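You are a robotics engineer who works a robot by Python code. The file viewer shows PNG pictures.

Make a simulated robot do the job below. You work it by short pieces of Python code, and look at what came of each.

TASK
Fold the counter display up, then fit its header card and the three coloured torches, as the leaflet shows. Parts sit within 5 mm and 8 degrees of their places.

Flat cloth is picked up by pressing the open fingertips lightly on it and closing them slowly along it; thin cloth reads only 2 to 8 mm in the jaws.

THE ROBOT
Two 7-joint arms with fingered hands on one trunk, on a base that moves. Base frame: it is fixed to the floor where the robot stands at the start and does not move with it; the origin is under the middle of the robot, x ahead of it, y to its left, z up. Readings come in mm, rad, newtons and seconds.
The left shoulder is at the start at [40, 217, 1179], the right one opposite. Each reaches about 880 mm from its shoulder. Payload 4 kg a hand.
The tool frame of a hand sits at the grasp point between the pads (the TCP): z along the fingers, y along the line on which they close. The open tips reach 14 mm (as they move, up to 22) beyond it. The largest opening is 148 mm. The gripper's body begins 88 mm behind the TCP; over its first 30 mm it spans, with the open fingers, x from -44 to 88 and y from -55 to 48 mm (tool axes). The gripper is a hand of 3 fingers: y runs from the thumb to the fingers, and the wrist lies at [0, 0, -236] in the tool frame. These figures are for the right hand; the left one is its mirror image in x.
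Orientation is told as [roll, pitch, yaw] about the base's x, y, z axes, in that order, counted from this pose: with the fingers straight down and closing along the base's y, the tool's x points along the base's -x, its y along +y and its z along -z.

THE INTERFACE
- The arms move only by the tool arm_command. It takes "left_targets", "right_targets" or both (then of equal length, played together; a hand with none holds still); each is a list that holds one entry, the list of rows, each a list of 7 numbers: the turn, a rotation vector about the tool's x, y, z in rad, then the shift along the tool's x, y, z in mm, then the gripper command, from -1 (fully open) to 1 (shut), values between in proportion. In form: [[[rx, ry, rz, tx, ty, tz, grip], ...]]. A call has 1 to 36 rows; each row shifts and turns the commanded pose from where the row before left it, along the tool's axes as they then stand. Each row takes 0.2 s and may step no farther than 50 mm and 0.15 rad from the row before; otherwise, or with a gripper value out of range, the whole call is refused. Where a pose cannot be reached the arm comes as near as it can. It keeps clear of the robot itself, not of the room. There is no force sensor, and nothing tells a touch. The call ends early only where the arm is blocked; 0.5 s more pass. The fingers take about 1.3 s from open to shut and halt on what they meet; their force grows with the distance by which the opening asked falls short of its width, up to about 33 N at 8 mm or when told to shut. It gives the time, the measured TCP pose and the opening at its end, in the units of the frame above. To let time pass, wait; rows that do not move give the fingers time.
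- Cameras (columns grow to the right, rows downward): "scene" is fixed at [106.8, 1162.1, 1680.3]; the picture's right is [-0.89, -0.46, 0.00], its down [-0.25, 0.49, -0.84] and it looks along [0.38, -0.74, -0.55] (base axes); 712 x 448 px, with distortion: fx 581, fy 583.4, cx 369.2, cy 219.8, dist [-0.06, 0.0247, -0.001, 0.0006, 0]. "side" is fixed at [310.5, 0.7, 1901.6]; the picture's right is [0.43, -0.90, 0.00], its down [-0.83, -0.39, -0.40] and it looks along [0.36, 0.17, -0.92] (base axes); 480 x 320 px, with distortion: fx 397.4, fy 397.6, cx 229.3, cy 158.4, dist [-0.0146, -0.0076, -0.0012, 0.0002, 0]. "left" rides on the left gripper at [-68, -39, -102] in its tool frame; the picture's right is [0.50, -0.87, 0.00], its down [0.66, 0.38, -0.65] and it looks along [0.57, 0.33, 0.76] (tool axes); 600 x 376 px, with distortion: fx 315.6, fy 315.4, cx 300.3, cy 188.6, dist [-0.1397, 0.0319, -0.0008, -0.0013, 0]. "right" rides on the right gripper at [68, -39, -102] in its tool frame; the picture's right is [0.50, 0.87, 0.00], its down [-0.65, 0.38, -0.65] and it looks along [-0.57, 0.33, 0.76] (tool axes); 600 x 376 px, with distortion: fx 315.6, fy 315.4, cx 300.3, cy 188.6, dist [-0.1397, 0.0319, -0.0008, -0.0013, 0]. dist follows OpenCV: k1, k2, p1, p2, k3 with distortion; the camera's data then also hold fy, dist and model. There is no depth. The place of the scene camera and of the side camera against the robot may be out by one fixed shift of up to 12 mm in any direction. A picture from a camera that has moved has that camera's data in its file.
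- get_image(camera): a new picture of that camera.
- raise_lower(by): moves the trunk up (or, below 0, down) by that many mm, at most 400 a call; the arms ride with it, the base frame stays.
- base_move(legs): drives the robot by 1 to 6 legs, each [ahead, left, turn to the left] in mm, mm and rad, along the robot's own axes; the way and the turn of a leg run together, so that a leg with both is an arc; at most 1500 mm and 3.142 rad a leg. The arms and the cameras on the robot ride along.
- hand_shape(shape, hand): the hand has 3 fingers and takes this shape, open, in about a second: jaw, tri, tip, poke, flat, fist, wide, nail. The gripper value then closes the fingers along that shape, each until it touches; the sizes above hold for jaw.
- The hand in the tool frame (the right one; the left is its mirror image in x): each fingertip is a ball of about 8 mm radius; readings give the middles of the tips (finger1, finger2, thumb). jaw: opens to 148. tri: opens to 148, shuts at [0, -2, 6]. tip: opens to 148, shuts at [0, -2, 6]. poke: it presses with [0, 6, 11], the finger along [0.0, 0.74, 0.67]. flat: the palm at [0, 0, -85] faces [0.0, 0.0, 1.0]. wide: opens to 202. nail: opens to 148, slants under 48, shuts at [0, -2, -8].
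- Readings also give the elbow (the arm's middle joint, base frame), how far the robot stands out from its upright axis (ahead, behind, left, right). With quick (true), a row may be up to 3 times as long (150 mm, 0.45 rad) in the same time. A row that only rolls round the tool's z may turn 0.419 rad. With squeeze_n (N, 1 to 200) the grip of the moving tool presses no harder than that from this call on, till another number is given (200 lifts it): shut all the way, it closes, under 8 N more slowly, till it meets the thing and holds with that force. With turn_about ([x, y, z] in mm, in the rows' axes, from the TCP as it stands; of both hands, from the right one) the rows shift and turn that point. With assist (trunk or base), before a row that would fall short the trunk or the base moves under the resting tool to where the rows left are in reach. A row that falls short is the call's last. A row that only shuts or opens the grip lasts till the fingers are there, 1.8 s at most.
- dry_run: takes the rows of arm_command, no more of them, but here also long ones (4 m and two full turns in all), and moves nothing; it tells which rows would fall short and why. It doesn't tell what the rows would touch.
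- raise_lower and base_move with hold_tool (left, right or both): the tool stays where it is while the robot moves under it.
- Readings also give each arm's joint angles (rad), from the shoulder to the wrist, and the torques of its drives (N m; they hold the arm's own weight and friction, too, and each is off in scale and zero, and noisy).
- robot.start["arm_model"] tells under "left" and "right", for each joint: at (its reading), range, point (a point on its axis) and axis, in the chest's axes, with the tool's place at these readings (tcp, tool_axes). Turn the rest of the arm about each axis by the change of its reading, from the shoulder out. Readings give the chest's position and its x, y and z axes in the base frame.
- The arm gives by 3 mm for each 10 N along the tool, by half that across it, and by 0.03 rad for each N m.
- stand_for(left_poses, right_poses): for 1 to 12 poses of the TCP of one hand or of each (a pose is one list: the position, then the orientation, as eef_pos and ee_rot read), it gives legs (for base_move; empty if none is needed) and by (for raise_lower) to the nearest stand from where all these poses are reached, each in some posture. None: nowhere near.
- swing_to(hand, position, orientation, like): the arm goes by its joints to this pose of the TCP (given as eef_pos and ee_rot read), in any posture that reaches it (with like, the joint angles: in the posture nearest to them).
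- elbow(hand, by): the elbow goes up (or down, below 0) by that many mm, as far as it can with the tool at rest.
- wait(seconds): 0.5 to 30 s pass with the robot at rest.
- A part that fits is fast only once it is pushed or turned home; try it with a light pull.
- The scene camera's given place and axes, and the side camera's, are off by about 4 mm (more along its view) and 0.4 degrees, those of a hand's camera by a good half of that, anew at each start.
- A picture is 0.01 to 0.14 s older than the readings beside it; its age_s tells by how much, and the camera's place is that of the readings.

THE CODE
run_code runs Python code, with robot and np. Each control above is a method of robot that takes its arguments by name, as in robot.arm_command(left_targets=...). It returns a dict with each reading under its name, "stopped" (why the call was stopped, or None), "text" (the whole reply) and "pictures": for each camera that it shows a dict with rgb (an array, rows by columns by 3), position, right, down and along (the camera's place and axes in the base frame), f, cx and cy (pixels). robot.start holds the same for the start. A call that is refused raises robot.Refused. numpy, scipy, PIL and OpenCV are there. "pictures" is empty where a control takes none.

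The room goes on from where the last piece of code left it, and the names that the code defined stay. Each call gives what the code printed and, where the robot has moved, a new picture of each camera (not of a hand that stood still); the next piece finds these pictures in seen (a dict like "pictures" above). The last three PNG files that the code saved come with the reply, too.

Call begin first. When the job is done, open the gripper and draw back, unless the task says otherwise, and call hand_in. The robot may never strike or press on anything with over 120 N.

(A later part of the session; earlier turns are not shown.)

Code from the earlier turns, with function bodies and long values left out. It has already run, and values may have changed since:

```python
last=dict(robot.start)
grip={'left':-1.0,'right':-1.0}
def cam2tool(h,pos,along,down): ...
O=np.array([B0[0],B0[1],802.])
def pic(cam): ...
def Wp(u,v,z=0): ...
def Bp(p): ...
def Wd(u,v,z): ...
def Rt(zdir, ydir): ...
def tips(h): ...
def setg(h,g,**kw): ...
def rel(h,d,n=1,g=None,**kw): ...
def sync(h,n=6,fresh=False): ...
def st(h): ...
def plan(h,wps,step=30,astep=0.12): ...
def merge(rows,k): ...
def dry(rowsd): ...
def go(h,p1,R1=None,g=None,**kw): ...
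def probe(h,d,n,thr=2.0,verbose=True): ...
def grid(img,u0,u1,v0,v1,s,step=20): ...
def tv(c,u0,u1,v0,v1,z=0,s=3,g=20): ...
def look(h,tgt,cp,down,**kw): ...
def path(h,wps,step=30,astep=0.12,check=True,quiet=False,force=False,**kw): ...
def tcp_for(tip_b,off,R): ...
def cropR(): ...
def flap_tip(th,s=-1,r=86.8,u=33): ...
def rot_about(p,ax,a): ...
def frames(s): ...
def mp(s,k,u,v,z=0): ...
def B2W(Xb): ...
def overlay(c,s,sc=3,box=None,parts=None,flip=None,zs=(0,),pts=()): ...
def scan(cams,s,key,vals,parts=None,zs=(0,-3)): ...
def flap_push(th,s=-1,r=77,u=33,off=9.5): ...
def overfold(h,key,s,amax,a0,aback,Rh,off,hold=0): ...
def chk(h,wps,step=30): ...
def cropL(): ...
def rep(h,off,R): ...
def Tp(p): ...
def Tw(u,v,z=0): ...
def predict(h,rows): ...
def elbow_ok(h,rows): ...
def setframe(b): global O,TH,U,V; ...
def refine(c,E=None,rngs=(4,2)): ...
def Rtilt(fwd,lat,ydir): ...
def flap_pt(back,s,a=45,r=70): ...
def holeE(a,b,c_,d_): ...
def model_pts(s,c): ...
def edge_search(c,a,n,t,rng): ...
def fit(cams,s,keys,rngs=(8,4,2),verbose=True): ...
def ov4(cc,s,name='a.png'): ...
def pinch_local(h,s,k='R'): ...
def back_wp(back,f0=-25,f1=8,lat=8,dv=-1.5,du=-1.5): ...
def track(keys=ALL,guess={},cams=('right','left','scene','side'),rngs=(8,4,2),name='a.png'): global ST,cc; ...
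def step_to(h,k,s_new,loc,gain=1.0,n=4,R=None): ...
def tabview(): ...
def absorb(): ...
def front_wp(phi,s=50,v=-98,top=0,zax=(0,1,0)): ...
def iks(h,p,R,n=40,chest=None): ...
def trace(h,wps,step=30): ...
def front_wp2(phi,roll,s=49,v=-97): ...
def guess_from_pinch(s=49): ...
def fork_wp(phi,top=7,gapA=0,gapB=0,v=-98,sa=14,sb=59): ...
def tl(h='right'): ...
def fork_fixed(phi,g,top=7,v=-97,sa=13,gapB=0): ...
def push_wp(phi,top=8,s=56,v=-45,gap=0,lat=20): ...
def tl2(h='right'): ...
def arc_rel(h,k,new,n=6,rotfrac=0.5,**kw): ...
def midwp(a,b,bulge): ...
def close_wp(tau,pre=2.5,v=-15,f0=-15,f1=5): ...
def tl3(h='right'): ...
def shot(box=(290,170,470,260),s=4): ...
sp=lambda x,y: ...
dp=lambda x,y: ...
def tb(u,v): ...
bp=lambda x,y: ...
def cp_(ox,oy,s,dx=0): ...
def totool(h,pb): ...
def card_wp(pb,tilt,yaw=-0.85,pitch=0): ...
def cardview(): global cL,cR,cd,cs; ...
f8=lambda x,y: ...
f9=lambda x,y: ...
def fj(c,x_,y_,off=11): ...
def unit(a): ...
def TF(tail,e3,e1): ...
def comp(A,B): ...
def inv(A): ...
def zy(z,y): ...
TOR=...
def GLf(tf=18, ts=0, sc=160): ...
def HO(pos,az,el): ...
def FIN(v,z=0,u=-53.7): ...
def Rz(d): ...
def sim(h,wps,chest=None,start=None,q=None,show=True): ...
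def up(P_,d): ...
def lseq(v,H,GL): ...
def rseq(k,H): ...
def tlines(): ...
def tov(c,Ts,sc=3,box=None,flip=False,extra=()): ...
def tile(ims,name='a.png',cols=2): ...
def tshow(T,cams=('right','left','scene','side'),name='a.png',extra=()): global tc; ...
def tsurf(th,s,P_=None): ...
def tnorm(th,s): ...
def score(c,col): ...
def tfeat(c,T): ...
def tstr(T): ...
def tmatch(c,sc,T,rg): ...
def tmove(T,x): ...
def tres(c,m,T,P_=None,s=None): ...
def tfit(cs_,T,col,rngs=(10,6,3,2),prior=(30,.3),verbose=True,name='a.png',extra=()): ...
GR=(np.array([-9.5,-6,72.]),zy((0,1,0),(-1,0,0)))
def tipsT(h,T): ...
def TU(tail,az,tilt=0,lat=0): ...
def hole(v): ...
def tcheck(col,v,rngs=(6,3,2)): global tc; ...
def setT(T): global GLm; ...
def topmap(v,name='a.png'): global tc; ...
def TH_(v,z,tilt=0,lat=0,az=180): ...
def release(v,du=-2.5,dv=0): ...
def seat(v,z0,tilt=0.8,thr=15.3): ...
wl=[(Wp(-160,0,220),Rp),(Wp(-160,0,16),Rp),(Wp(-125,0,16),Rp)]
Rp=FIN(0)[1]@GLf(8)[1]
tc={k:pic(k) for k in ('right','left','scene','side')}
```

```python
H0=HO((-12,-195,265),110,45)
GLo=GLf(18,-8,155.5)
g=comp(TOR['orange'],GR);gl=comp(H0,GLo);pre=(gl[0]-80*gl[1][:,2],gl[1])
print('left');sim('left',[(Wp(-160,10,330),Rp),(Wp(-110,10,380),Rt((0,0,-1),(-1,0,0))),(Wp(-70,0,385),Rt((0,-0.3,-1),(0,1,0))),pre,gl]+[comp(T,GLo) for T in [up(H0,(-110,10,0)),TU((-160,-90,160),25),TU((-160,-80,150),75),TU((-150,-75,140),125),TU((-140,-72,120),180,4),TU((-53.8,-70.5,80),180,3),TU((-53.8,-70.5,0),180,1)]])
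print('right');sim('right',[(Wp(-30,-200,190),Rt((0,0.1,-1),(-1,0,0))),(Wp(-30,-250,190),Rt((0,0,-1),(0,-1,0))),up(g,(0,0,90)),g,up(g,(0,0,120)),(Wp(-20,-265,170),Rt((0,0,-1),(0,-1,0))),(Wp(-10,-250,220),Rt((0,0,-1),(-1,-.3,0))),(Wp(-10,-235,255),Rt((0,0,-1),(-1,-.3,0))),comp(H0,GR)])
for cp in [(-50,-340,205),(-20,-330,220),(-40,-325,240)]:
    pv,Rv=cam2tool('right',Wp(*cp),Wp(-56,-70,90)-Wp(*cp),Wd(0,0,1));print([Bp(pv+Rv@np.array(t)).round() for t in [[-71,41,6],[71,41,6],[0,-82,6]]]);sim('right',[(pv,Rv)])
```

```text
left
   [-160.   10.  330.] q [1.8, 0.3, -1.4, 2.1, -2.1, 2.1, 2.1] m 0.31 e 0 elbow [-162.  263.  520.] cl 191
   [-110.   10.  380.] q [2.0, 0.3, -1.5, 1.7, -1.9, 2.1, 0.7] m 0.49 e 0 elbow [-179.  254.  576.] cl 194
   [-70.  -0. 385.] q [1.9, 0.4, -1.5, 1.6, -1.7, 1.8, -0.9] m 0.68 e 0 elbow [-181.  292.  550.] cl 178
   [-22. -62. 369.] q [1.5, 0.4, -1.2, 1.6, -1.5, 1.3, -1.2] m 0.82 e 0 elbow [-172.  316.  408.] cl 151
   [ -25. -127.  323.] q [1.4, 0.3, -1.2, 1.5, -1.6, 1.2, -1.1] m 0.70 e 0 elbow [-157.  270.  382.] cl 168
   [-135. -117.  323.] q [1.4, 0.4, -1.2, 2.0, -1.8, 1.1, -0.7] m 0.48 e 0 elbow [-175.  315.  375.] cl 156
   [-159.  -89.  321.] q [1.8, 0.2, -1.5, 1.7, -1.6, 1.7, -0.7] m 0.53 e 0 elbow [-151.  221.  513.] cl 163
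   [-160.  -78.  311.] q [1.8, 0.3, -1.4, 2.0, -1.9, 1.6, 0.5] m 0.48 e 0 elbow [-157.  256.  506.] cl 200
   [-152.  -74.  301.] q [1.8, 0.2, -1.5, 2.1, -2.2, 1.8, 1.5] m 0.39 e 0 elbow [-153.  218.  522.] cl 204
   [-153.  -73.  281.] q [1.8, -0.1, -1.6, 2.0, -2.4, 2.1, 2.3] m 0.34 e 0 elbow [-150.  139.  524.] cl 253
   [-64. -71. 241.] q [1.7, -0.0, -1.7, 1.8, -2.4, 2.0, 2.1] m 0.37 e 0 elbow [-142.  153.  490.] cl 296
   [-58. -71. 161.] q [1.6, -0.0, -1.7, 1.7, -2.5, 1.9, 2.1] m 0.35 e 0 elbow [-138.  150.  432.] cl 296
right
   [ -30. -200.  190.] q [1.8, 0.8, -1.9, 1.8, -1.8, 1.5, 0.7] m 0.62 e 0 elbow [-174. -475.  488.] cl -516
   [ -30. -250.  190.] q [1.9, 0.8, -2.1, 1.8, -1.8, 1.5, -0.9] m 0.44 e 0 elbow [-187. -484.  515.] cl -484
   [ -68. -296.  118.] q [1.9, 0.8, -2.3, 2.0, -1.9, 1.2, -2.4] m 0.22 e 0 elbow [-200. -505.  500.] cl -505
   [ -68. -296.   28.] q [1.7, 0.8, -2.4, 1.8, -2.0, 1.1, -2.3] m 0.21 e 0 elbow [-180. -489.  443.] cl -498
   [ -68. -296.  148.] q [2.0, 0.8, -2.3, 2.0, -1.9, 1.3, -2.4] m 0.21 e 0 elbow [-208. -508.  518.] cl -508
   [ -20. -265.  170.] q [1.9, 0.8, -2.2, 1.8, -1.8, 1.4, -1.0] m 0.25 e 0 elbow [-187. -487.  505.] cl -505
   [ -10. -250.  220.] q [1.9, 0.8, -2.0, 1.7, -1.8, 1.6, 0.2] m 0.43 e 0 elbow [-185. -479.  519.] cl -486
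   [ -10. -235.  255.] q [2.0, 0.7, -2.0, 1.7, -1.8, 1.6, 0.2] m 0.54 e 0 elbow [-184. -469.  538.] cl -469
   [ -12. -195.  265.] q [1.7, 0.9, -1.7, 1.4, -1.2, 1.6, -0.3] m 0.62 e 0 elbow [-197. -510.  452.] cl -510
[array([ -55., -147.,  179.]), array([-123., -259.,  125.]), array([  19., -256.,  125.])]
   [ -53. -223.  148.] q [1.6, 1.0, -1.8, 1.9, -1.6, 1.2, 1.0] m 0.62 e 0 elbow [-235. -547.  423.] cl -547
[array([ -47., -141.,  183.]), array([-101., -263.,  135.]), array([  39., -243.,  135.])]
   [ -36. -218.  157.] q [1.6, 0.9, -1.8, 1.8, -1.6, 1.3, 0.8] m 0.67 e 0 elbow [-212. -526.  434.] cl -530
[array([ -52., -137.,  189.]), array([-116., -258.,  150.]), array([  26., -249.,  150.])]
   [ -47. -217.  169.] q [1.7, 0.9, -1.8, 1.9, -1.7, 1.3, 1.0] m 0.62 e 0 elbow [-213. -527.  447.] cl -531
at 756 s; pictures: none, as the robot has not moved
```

```python
import inspect
cs={k:pic(k) for k in ('scene','side','right','left')}
tile([cs[k]['rgb'] for k in cs],'a.png')
print(tstr(TOR['orange']), tstr(TOR['red']))
To=tfit([cs['scene'],cs['side']],TOR['orange'],'orange',name='b.png',prior=(3,.05),rngs=(4,3,2))
st('left');st('right')
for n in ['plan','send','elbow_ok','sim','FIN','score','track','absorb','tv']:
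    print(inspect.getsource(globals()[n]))
```

```text
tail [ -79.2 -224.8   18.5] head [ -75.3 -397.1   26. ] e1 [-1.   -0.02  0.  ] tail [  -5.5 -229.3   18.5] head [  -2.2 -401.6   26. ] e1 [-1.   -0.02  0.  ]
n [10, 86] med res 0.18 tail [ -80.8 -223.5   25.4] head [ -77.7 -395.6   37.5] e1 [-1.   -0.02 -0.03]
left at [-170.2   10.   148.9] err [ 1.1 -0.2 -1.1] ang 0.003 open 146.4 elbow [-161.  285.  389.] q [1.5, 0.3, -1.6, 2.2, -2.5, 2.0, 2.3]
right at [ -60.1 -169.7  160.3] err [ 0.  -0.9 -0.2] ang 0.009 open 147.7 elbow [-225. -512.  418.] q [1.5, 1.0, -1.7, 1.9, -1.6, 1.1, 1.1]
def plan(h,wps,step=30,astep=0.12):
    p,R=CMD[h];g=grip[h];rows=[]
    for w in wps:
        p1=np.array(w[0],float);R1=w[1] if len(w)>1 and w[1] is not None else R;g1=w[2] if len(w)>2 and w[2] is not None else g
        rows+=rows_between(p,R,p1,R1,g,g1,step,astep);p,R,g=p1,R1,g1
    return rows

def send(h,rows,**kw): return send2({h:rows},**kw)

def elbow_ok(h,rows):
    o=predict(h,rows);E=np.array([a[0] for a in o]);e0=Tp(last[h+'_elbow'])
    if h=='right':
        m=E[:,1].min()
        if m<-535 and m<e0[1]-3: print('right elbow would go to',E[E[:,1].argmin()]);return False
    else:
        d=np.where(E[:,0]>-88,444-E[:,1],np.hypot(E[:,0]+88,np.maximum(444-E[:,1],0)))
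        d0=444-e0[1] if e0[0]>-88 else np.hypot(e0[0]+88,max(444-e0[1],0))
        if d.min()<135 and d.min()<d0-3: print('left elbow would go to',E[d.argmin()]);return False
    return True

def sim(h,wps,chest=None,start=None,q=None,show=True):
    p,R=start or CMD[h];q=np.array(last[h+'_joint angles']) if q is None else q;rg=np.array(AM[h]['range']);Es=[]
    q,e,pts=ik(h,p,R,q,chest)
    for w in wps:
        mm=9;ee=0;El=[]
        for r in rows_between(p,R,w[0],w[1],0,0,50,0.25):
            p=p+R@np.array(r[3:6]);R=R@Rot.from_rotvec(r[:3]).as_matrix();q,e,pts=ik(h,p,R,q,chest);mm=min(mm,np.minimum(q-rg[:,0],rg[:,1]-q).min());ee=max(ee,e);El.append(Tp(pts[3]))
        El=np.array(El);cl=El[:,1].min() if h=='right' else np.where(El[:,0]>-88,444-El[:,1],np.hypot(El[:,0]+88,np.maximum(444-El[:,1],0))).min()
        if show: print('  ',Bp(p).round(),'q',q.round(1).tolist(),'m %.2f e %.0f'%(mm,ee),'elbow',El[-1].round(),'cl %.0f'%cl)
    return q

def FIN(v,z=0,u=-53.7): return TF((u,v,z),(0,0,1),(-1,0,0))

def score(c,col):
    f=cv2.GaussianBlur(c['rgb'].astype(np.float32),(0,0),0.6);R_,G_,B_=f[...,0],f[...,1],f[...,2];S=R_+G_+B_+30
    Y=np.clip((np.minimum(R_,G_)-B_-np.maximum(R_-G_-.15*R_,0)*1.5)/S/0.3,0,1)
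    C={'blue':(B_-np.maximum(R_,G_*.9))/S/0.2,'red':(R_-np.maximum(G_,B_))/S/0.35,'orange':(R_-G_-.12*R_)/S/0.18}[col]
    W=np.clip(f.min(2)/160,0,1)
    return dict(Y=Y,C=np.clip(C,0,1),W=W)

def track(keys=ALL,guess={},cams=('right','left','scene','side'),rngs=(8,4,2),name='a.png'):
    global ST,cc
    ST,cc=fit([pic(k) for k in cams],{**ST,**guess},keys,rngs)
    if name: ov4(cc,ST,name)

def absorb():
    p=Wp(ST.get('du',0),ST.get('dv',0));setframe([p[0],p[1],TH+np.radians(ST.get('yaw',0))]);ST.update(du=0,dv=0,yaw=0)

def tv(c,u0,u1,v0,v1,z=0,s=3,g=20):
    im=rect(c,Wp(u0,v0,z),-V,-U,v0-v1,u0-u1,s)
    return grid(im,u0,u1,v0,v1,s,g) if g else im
at 756 s; pictures: a.png, b.png
```

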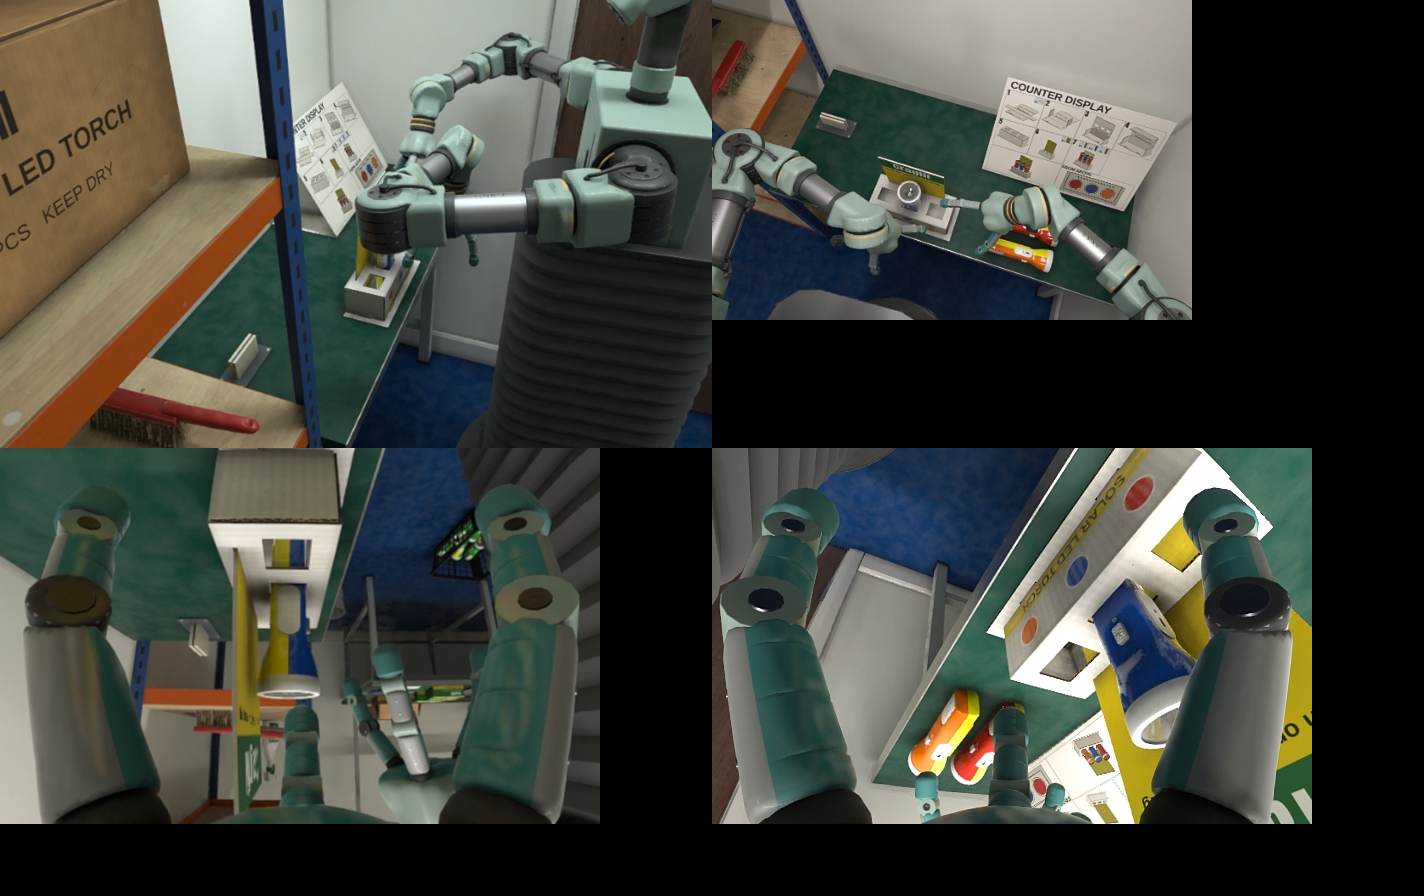

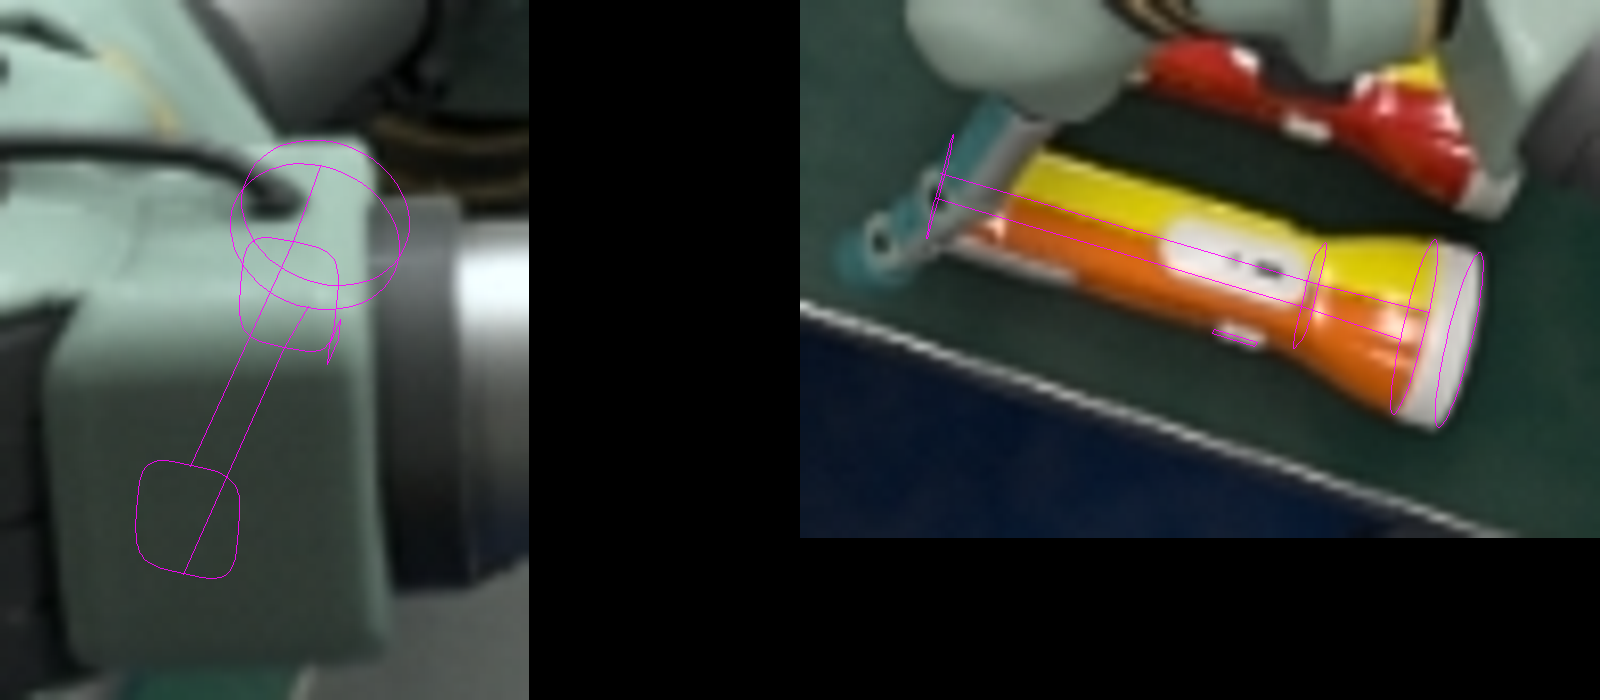

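```python
print(last['right_fingertips'],last['left_fingertips'],grip)
g=comp(TOR['orange'],GR);print(Bp(g[0]),g[1].round(2))
path('right',[(Wp(-30,-200,190),Rt((0,0.1,-1),(-1,0,0)),-1),(Wp(-30,-250,190),Rt((0,0,-1),(0,-1,0)),-0.3),(*up(g,(0,0,90)),0.05)],step=20,astep=0.1)
print(last['right_fingertips'])
cs={k:pic(k) for k in ('right','side','left','scene')}
To=tfit([cs['right'],cs['side'],cs['left']],TOR['orange'],'orange',name='b.png',prior=(6,.1),rngs=(6,3,2))
tile([cs[k]['rgb'] for k in cs],'a.png')
```

```text
[[71.1, 41.6, 5.9], [-71.7, 40.7, 6.6], [-0.2, -82.4, 5.5]] [[-70.2, 40.4, 5.9], [71.2, 41.2, 6.0], [-0.1, -82.0, 6.5]] {'left': -1.0, 'right': -1.0}
[ -68.08 -296.23   27.62] [[-0.14  0.99  0.  ]
 [ 0.99  0.14 -0.04]
 [-0.04 -0.   -1.  ]]
right at [ -68.5 -298.1  118.9] err [-0.4 -1.8  1.3] ang 0.008 open 69.7 elbow [-209. -494.  482.] q [1.8, 0.9, -2.2, 2.0, -2.0, 1.4, -2.4]
[[38.7, 22.3, 5.4], [-36.8, 21.2, 5.3], [-0.3, -43.7, 6.2]]
n [83, 102, 104] med res 0.49 tail [ -77.7 -225.9   17.6] head [ -73.4 -398.2   24.6] e1 [-1.   -0.02  0.02]
at 765 s; pictures: scene, right, side, b.png, a.png
```

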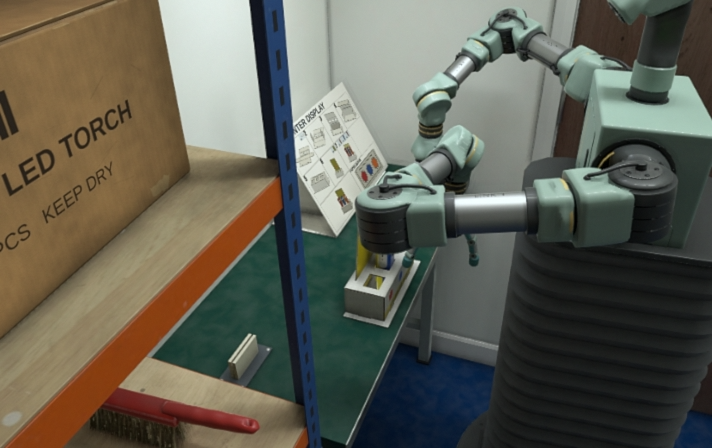

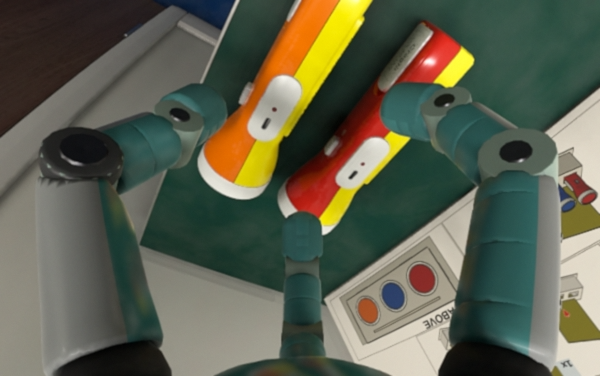

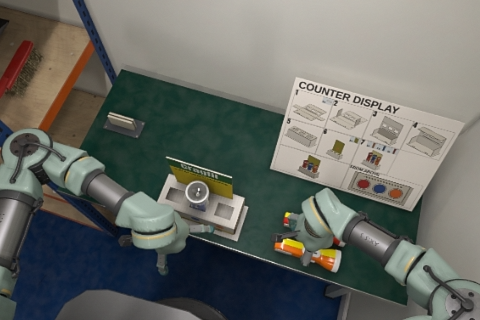

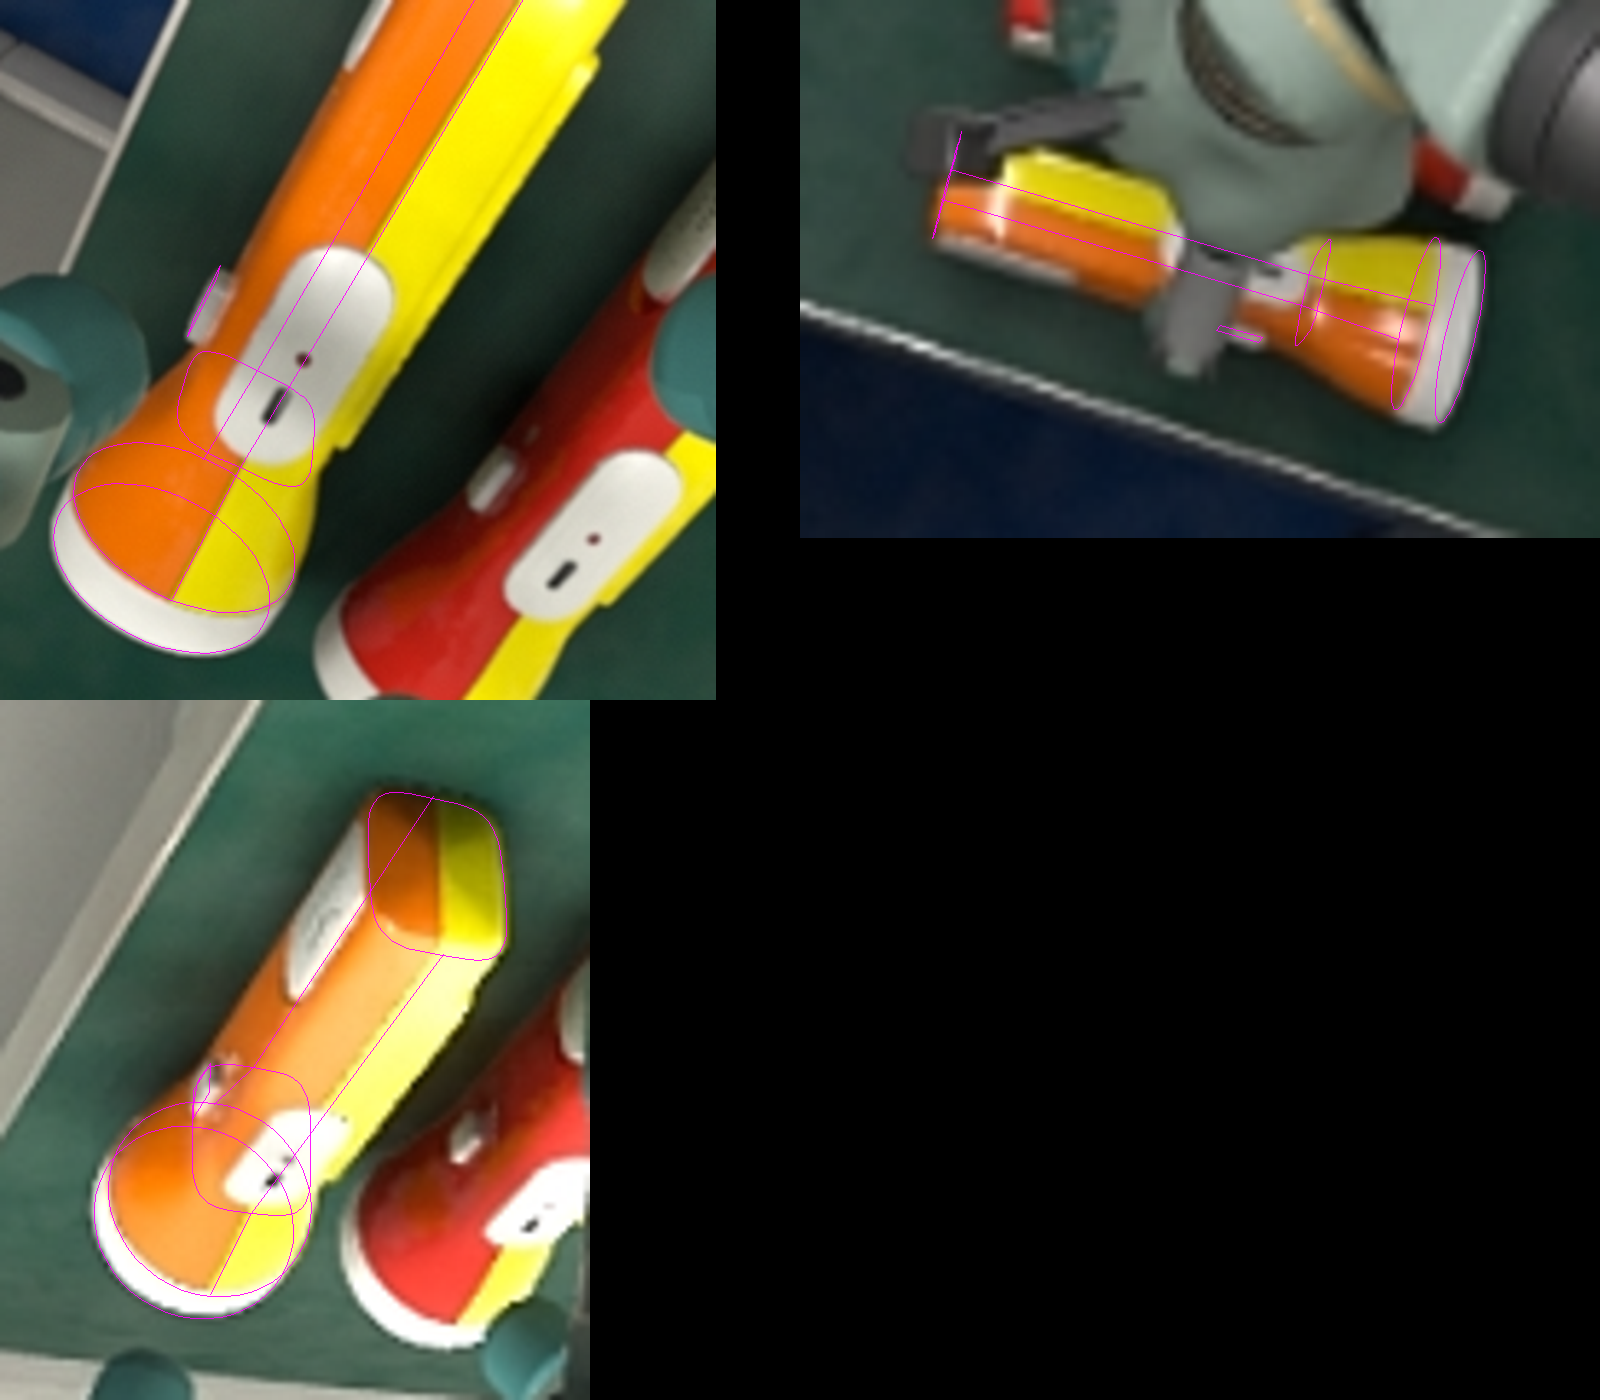

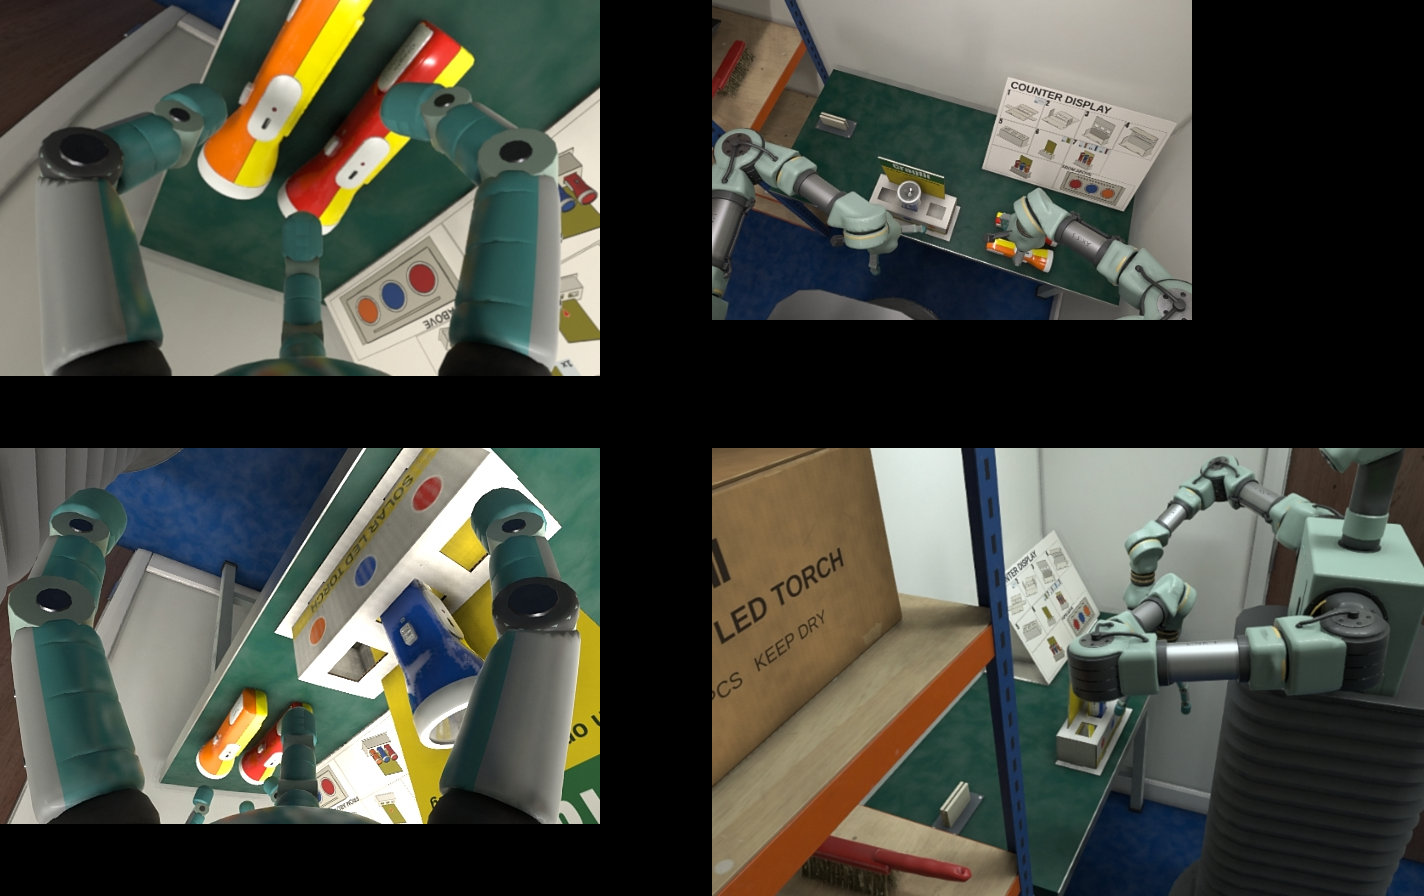

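```python
path('right',[up(g,(1.5,0,45))],step=15)
print(tipsT('right',To))
path('right',[up(g,(1.5,0,0))],step=8)
print(tipsT('right',To), last['right_joint torques'])
tshow(To,cams=('right','side','left'))
```

```text
right at [ -67.4 -298.    73.9] err [-0.8 -1.8  1.3] ang 0.005 open 69.7 elbow [-201. -487.  454.] q [1.7, 0.9, -2.2, 1.9, -2.0, 1.3, -2.4]
[array([-29.9, -48.2,  35.8]), array([-29. , -48.6, 111.3]), array([ 35.9, -46.5,  75. ])]
right at [ -65.7 -297.8   26.4] err [ 0.8 -1.5 -1.2] ang 0.004 open 69.7 elbow [-194. -478.  424.] q [1.6, 0.8, -2.2, 1.9, -2.1, 1.2, -2.3]
[array([-32.4,  -0.9,  33.7]), array([-31.4,  -1.1, 109.2]), array([33.5,  0.9, 72.8])] [14.46, -0.91, 4.67, -0.54, 0.06, -0.13, 0.1]
at 768 s; pictures: scene, right, side, a.png
```

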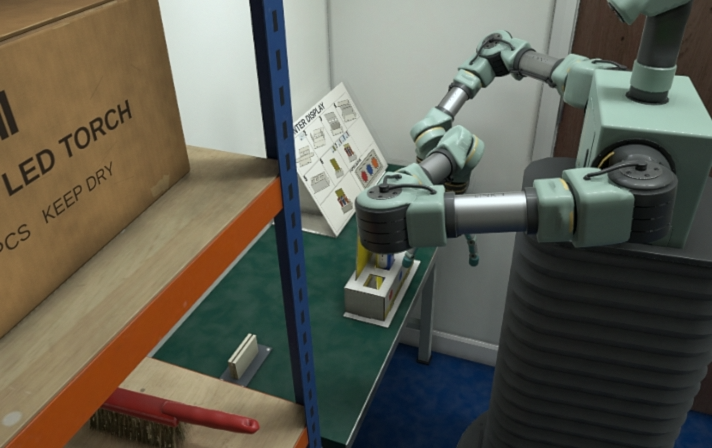

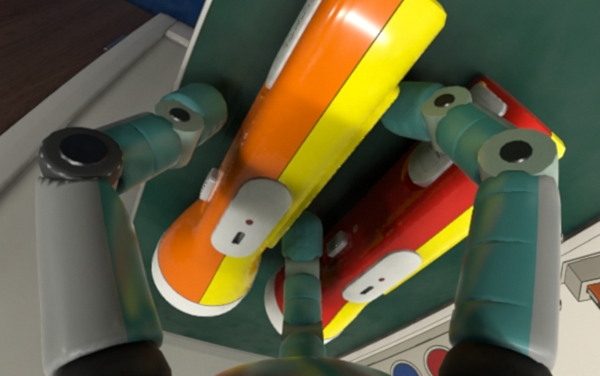

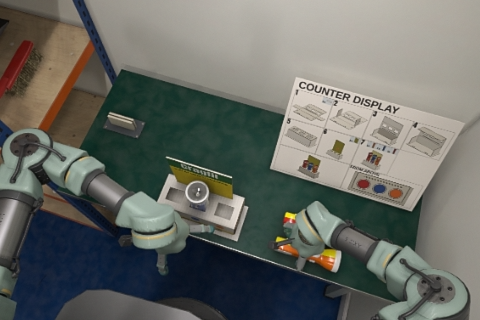

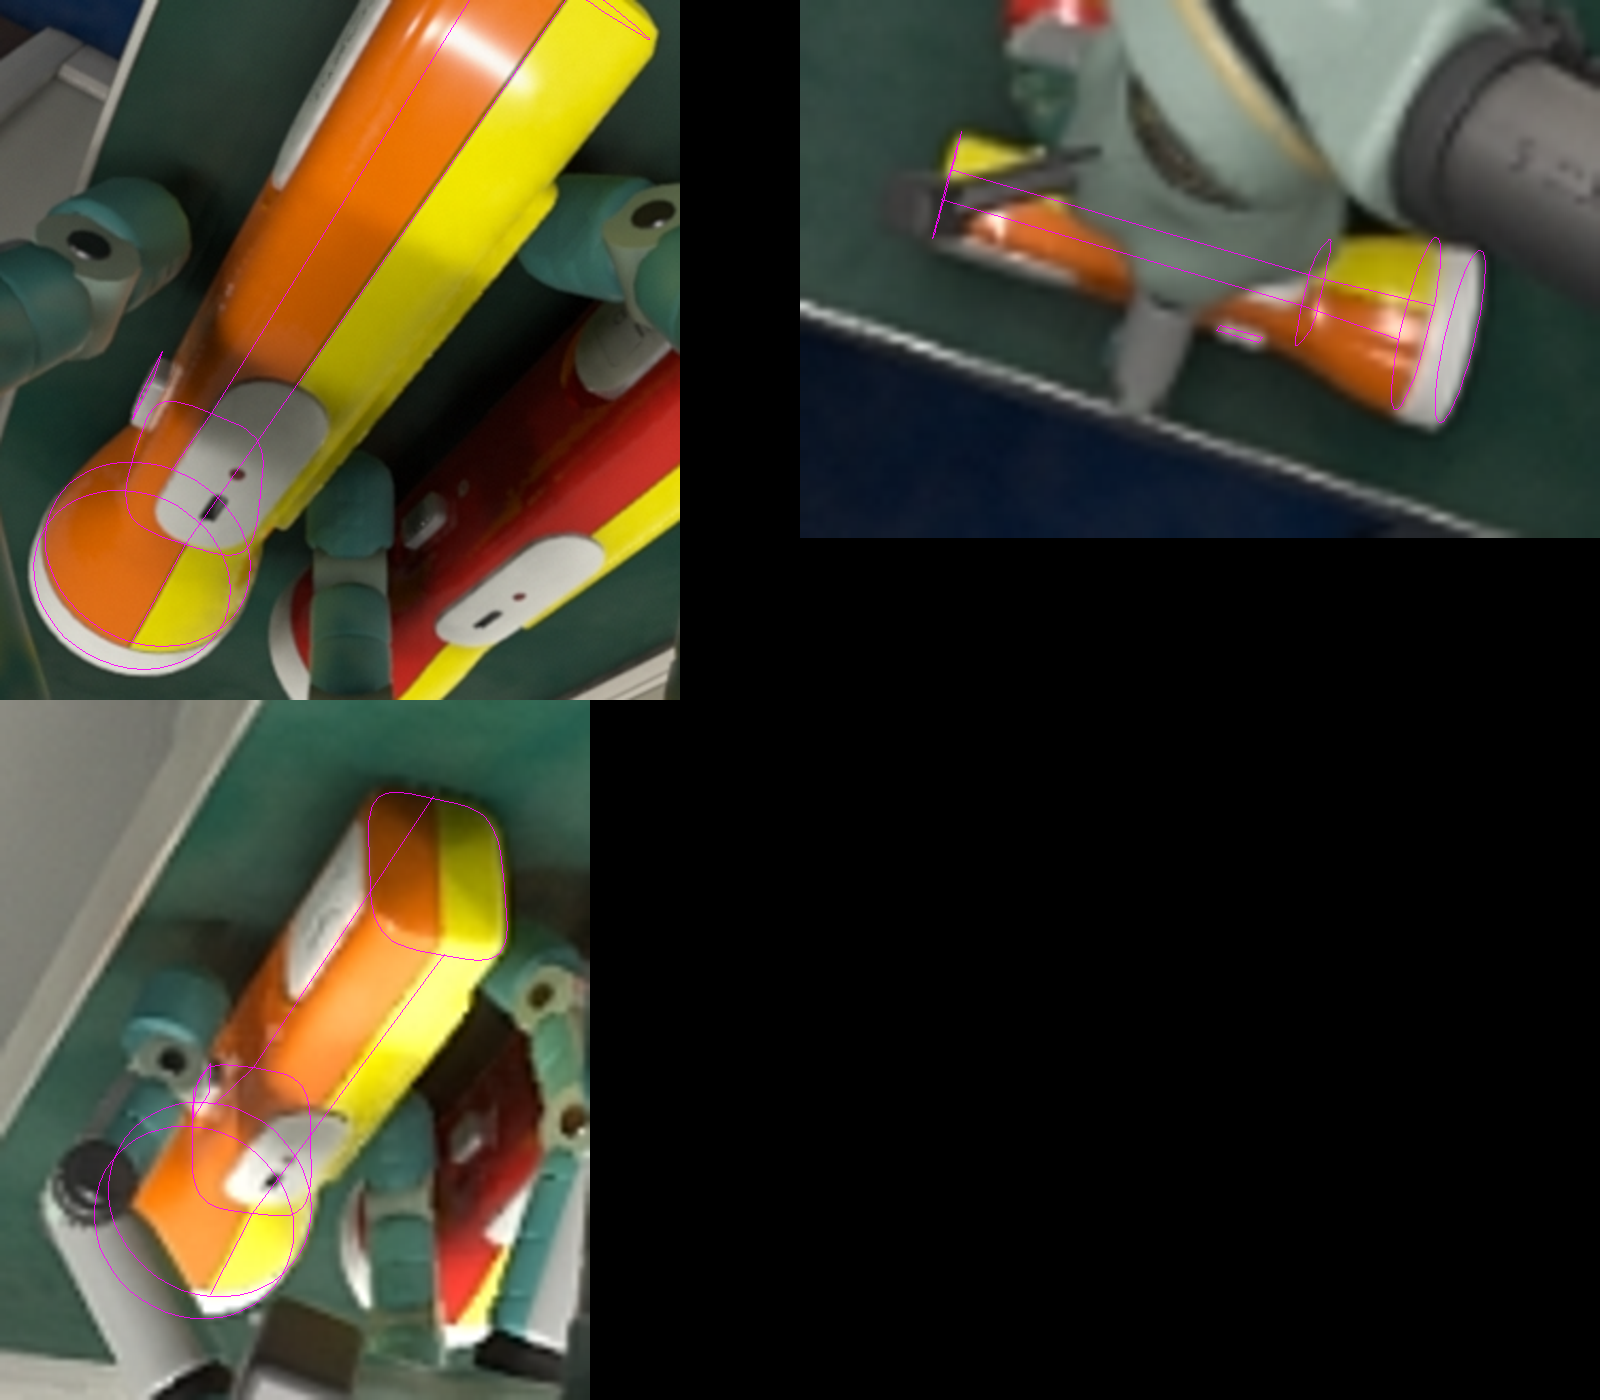

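```python
for gg in (0.3,0.45,0.58,0.68):
    setg('right',gg);print(gg,last['right_opening'],tipsT('right',To))
path('right',[up(g,(1.5,0,25))],step=5)
cs={k:pic(k) for k in ('right','side','left')}
T1=tfit(list(cs.values()),up(To,(0,0,25)),'orange',prior=(6,.1),rngs=(8,4,2))
print(tipsT('right',T1))
```

```text
0.3 53.2 [array([-27.8,   0.8,  39.9]), array([-28. ,  -0.5, 104.4]), array([24.8,  0.8, 72.7])]
0.45 42.3 [array([-24.2,  -3.7,  57.5]), array([-23. ,  -2.5,  87.7]), array([20.3,  0.9, 72.1])]
0.58 36.7 [array([-23.9,  -6.4,  66.1]), array([-24.1,  -7.1,  78.8]), array([18.5,  0.8, 72.4])]
0.68 36.7 [array([-23.9,  -6.4,  66.1]), array([-24.1,  -7.1,  78.8]), array([19.8,  0.4, 72.1])]
right at [ -65.3 -297.7   52.7] err [ 1.2 -1.5  0.1] ang 0.007 open 36.7 elbow [-199. -488.  444.] q [1.7, 0.9, -2.2, 1.9, -2.1, 1.2, -2.4]
n [81, 90, 78] med res 0.50 tail [ -74.  -225.3   48.4] head [ -72.8 -397.8   48.9] e1 [-1.   -0.01 -0.03]
[array([-21.3,  -3.4,  66.6]), array([-21.9,  -3.1,  77.9]), array([22. ,  1.1, 73. ])]
at 774 s; pictures: scene, right, side, a.png
```

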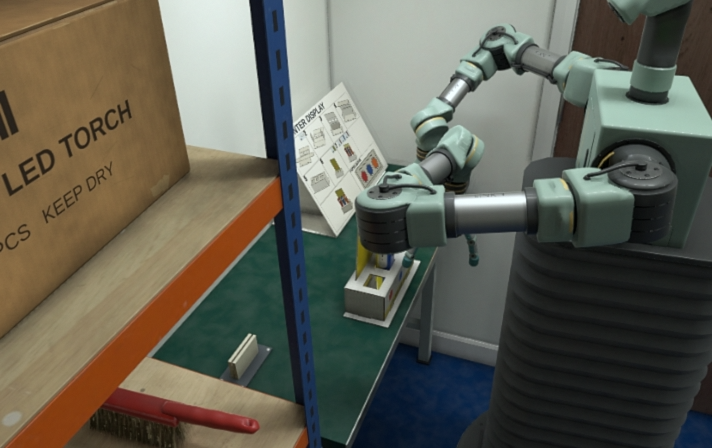

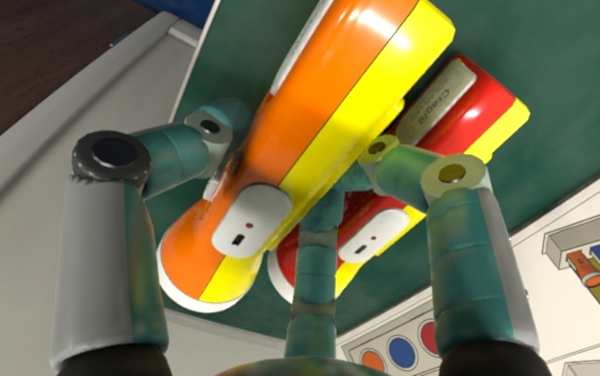

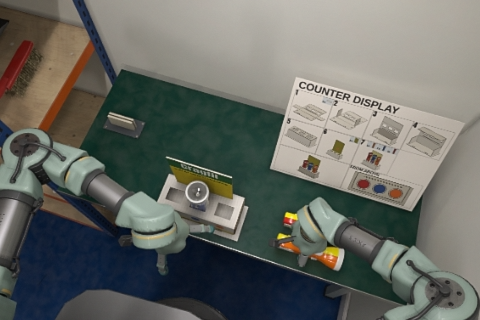

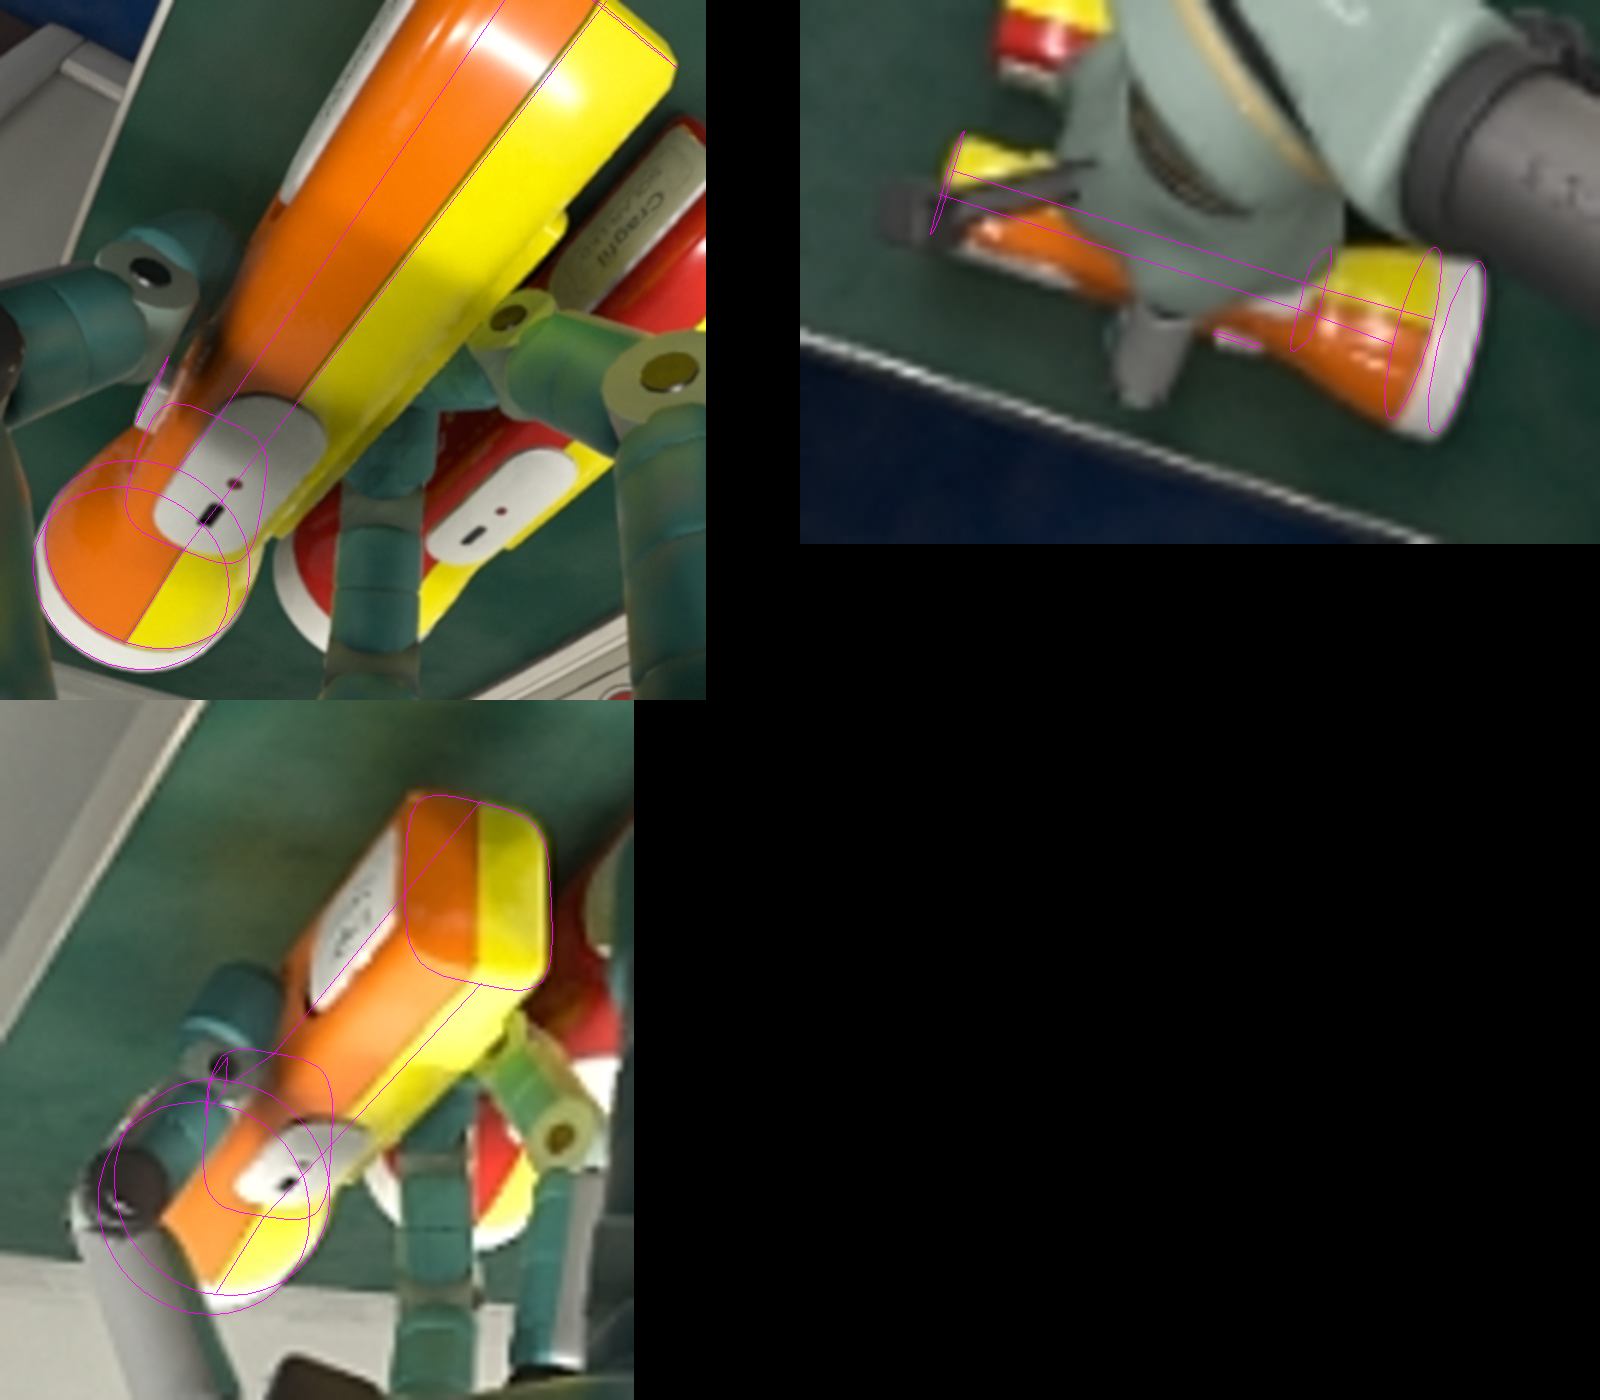

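```python
print(tstr(H0),Bp(comp(H0,GR)[0]))
path('right',[up(g,(0,0,120)),(Wp(-20,-265,170),Rt((0,0,-1),(0,-1,0))),(Wp(-10,-250,220),Rt((0,0,-1),(-1,-.3,0))),(Wp(-10,-235,255),None),comp(H0,GR)],step=15,astep=0.1)
cs={k:pic(k) for k in ('right','side','left','scene')}
Tb=tfit(list(cs.values()),H0,'orange',prior=(10,.15),rngs=(10,6,3,2))
print(tipsT('right',Tb))
gl=comp(Tb,GLo);pre=(gl[0]-80*gl[1][:,2],gl[1])
W_=[(Wp(-170,10,330),Rp,-0.2),(Wp(-110,10,380),Rt((0,0,-1),(-1,0,0))),(Wp(-70,0,385),Rt((0,-0.3,-1),(0,1,0))),pre]
sim('left',W_+[gl])
```

```text
tail [  12.9 -235.6  209.8] head [ -28.8 -121.   331.8] e1 [0.94 0.34 0.  ] [ -12. -195.  265.]
right at [ -13.3 -195.9  265.6] err [-1.3 -0.9  0.6] ang 0.007 open 37.1 elbow [-203. -491.  428.] q [1.6, 0.9, -1.5, 1.5, -1.3, 1.7, -0.3]
n [61, 92, 0, 37] med res 0.44 tail [  13.3 -242.7  215.6] head [ -30.7 -120.8  329.4] e1 [ 0.94  0.35 -0.02]
[array([-21.7,  -1.5,  67.4]), array([-21. ,  -2.7,  79.9]), array([22.7,  2.5, 73.7])]
   [-170.   10.  330.] q [1.8, 0.3, -1.3, 2.1, -2.1, 2.1, 2.1] m 0.31 e 0 elbow [-163.  262.  518.] cl 191
   [-110.   10.  380.] q [2.0, 0.3, -1.5, 1.7, -1.9, 2.1, 0.7] m 0.48 e 0 elbow [-181.  254.  575.] cl 194
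   [-70.  -0. 385.] q [1.9, 0.4, -1.5, 1.6, -1.7, 1.8, -0.9] m 0.68 e 0 elbow [-182.  291.  548.] cl 180
   [-25. -59. 363.] q [1.4, 0.5, -1.1, 1.6, -1.5, 1.3, -1.2] m 0.82 e 0 elbow [-178.  325.  386.] cl 146
   [ -26. -128.  321.] q [1.4, 0.3, -1.2, 1.6, -1.6, 1.1, -1.1] m 0.71 e 0 elbow [-162.  277.  363.] cl 164
at 784 s; pictures: scene, right, side, a.png
```

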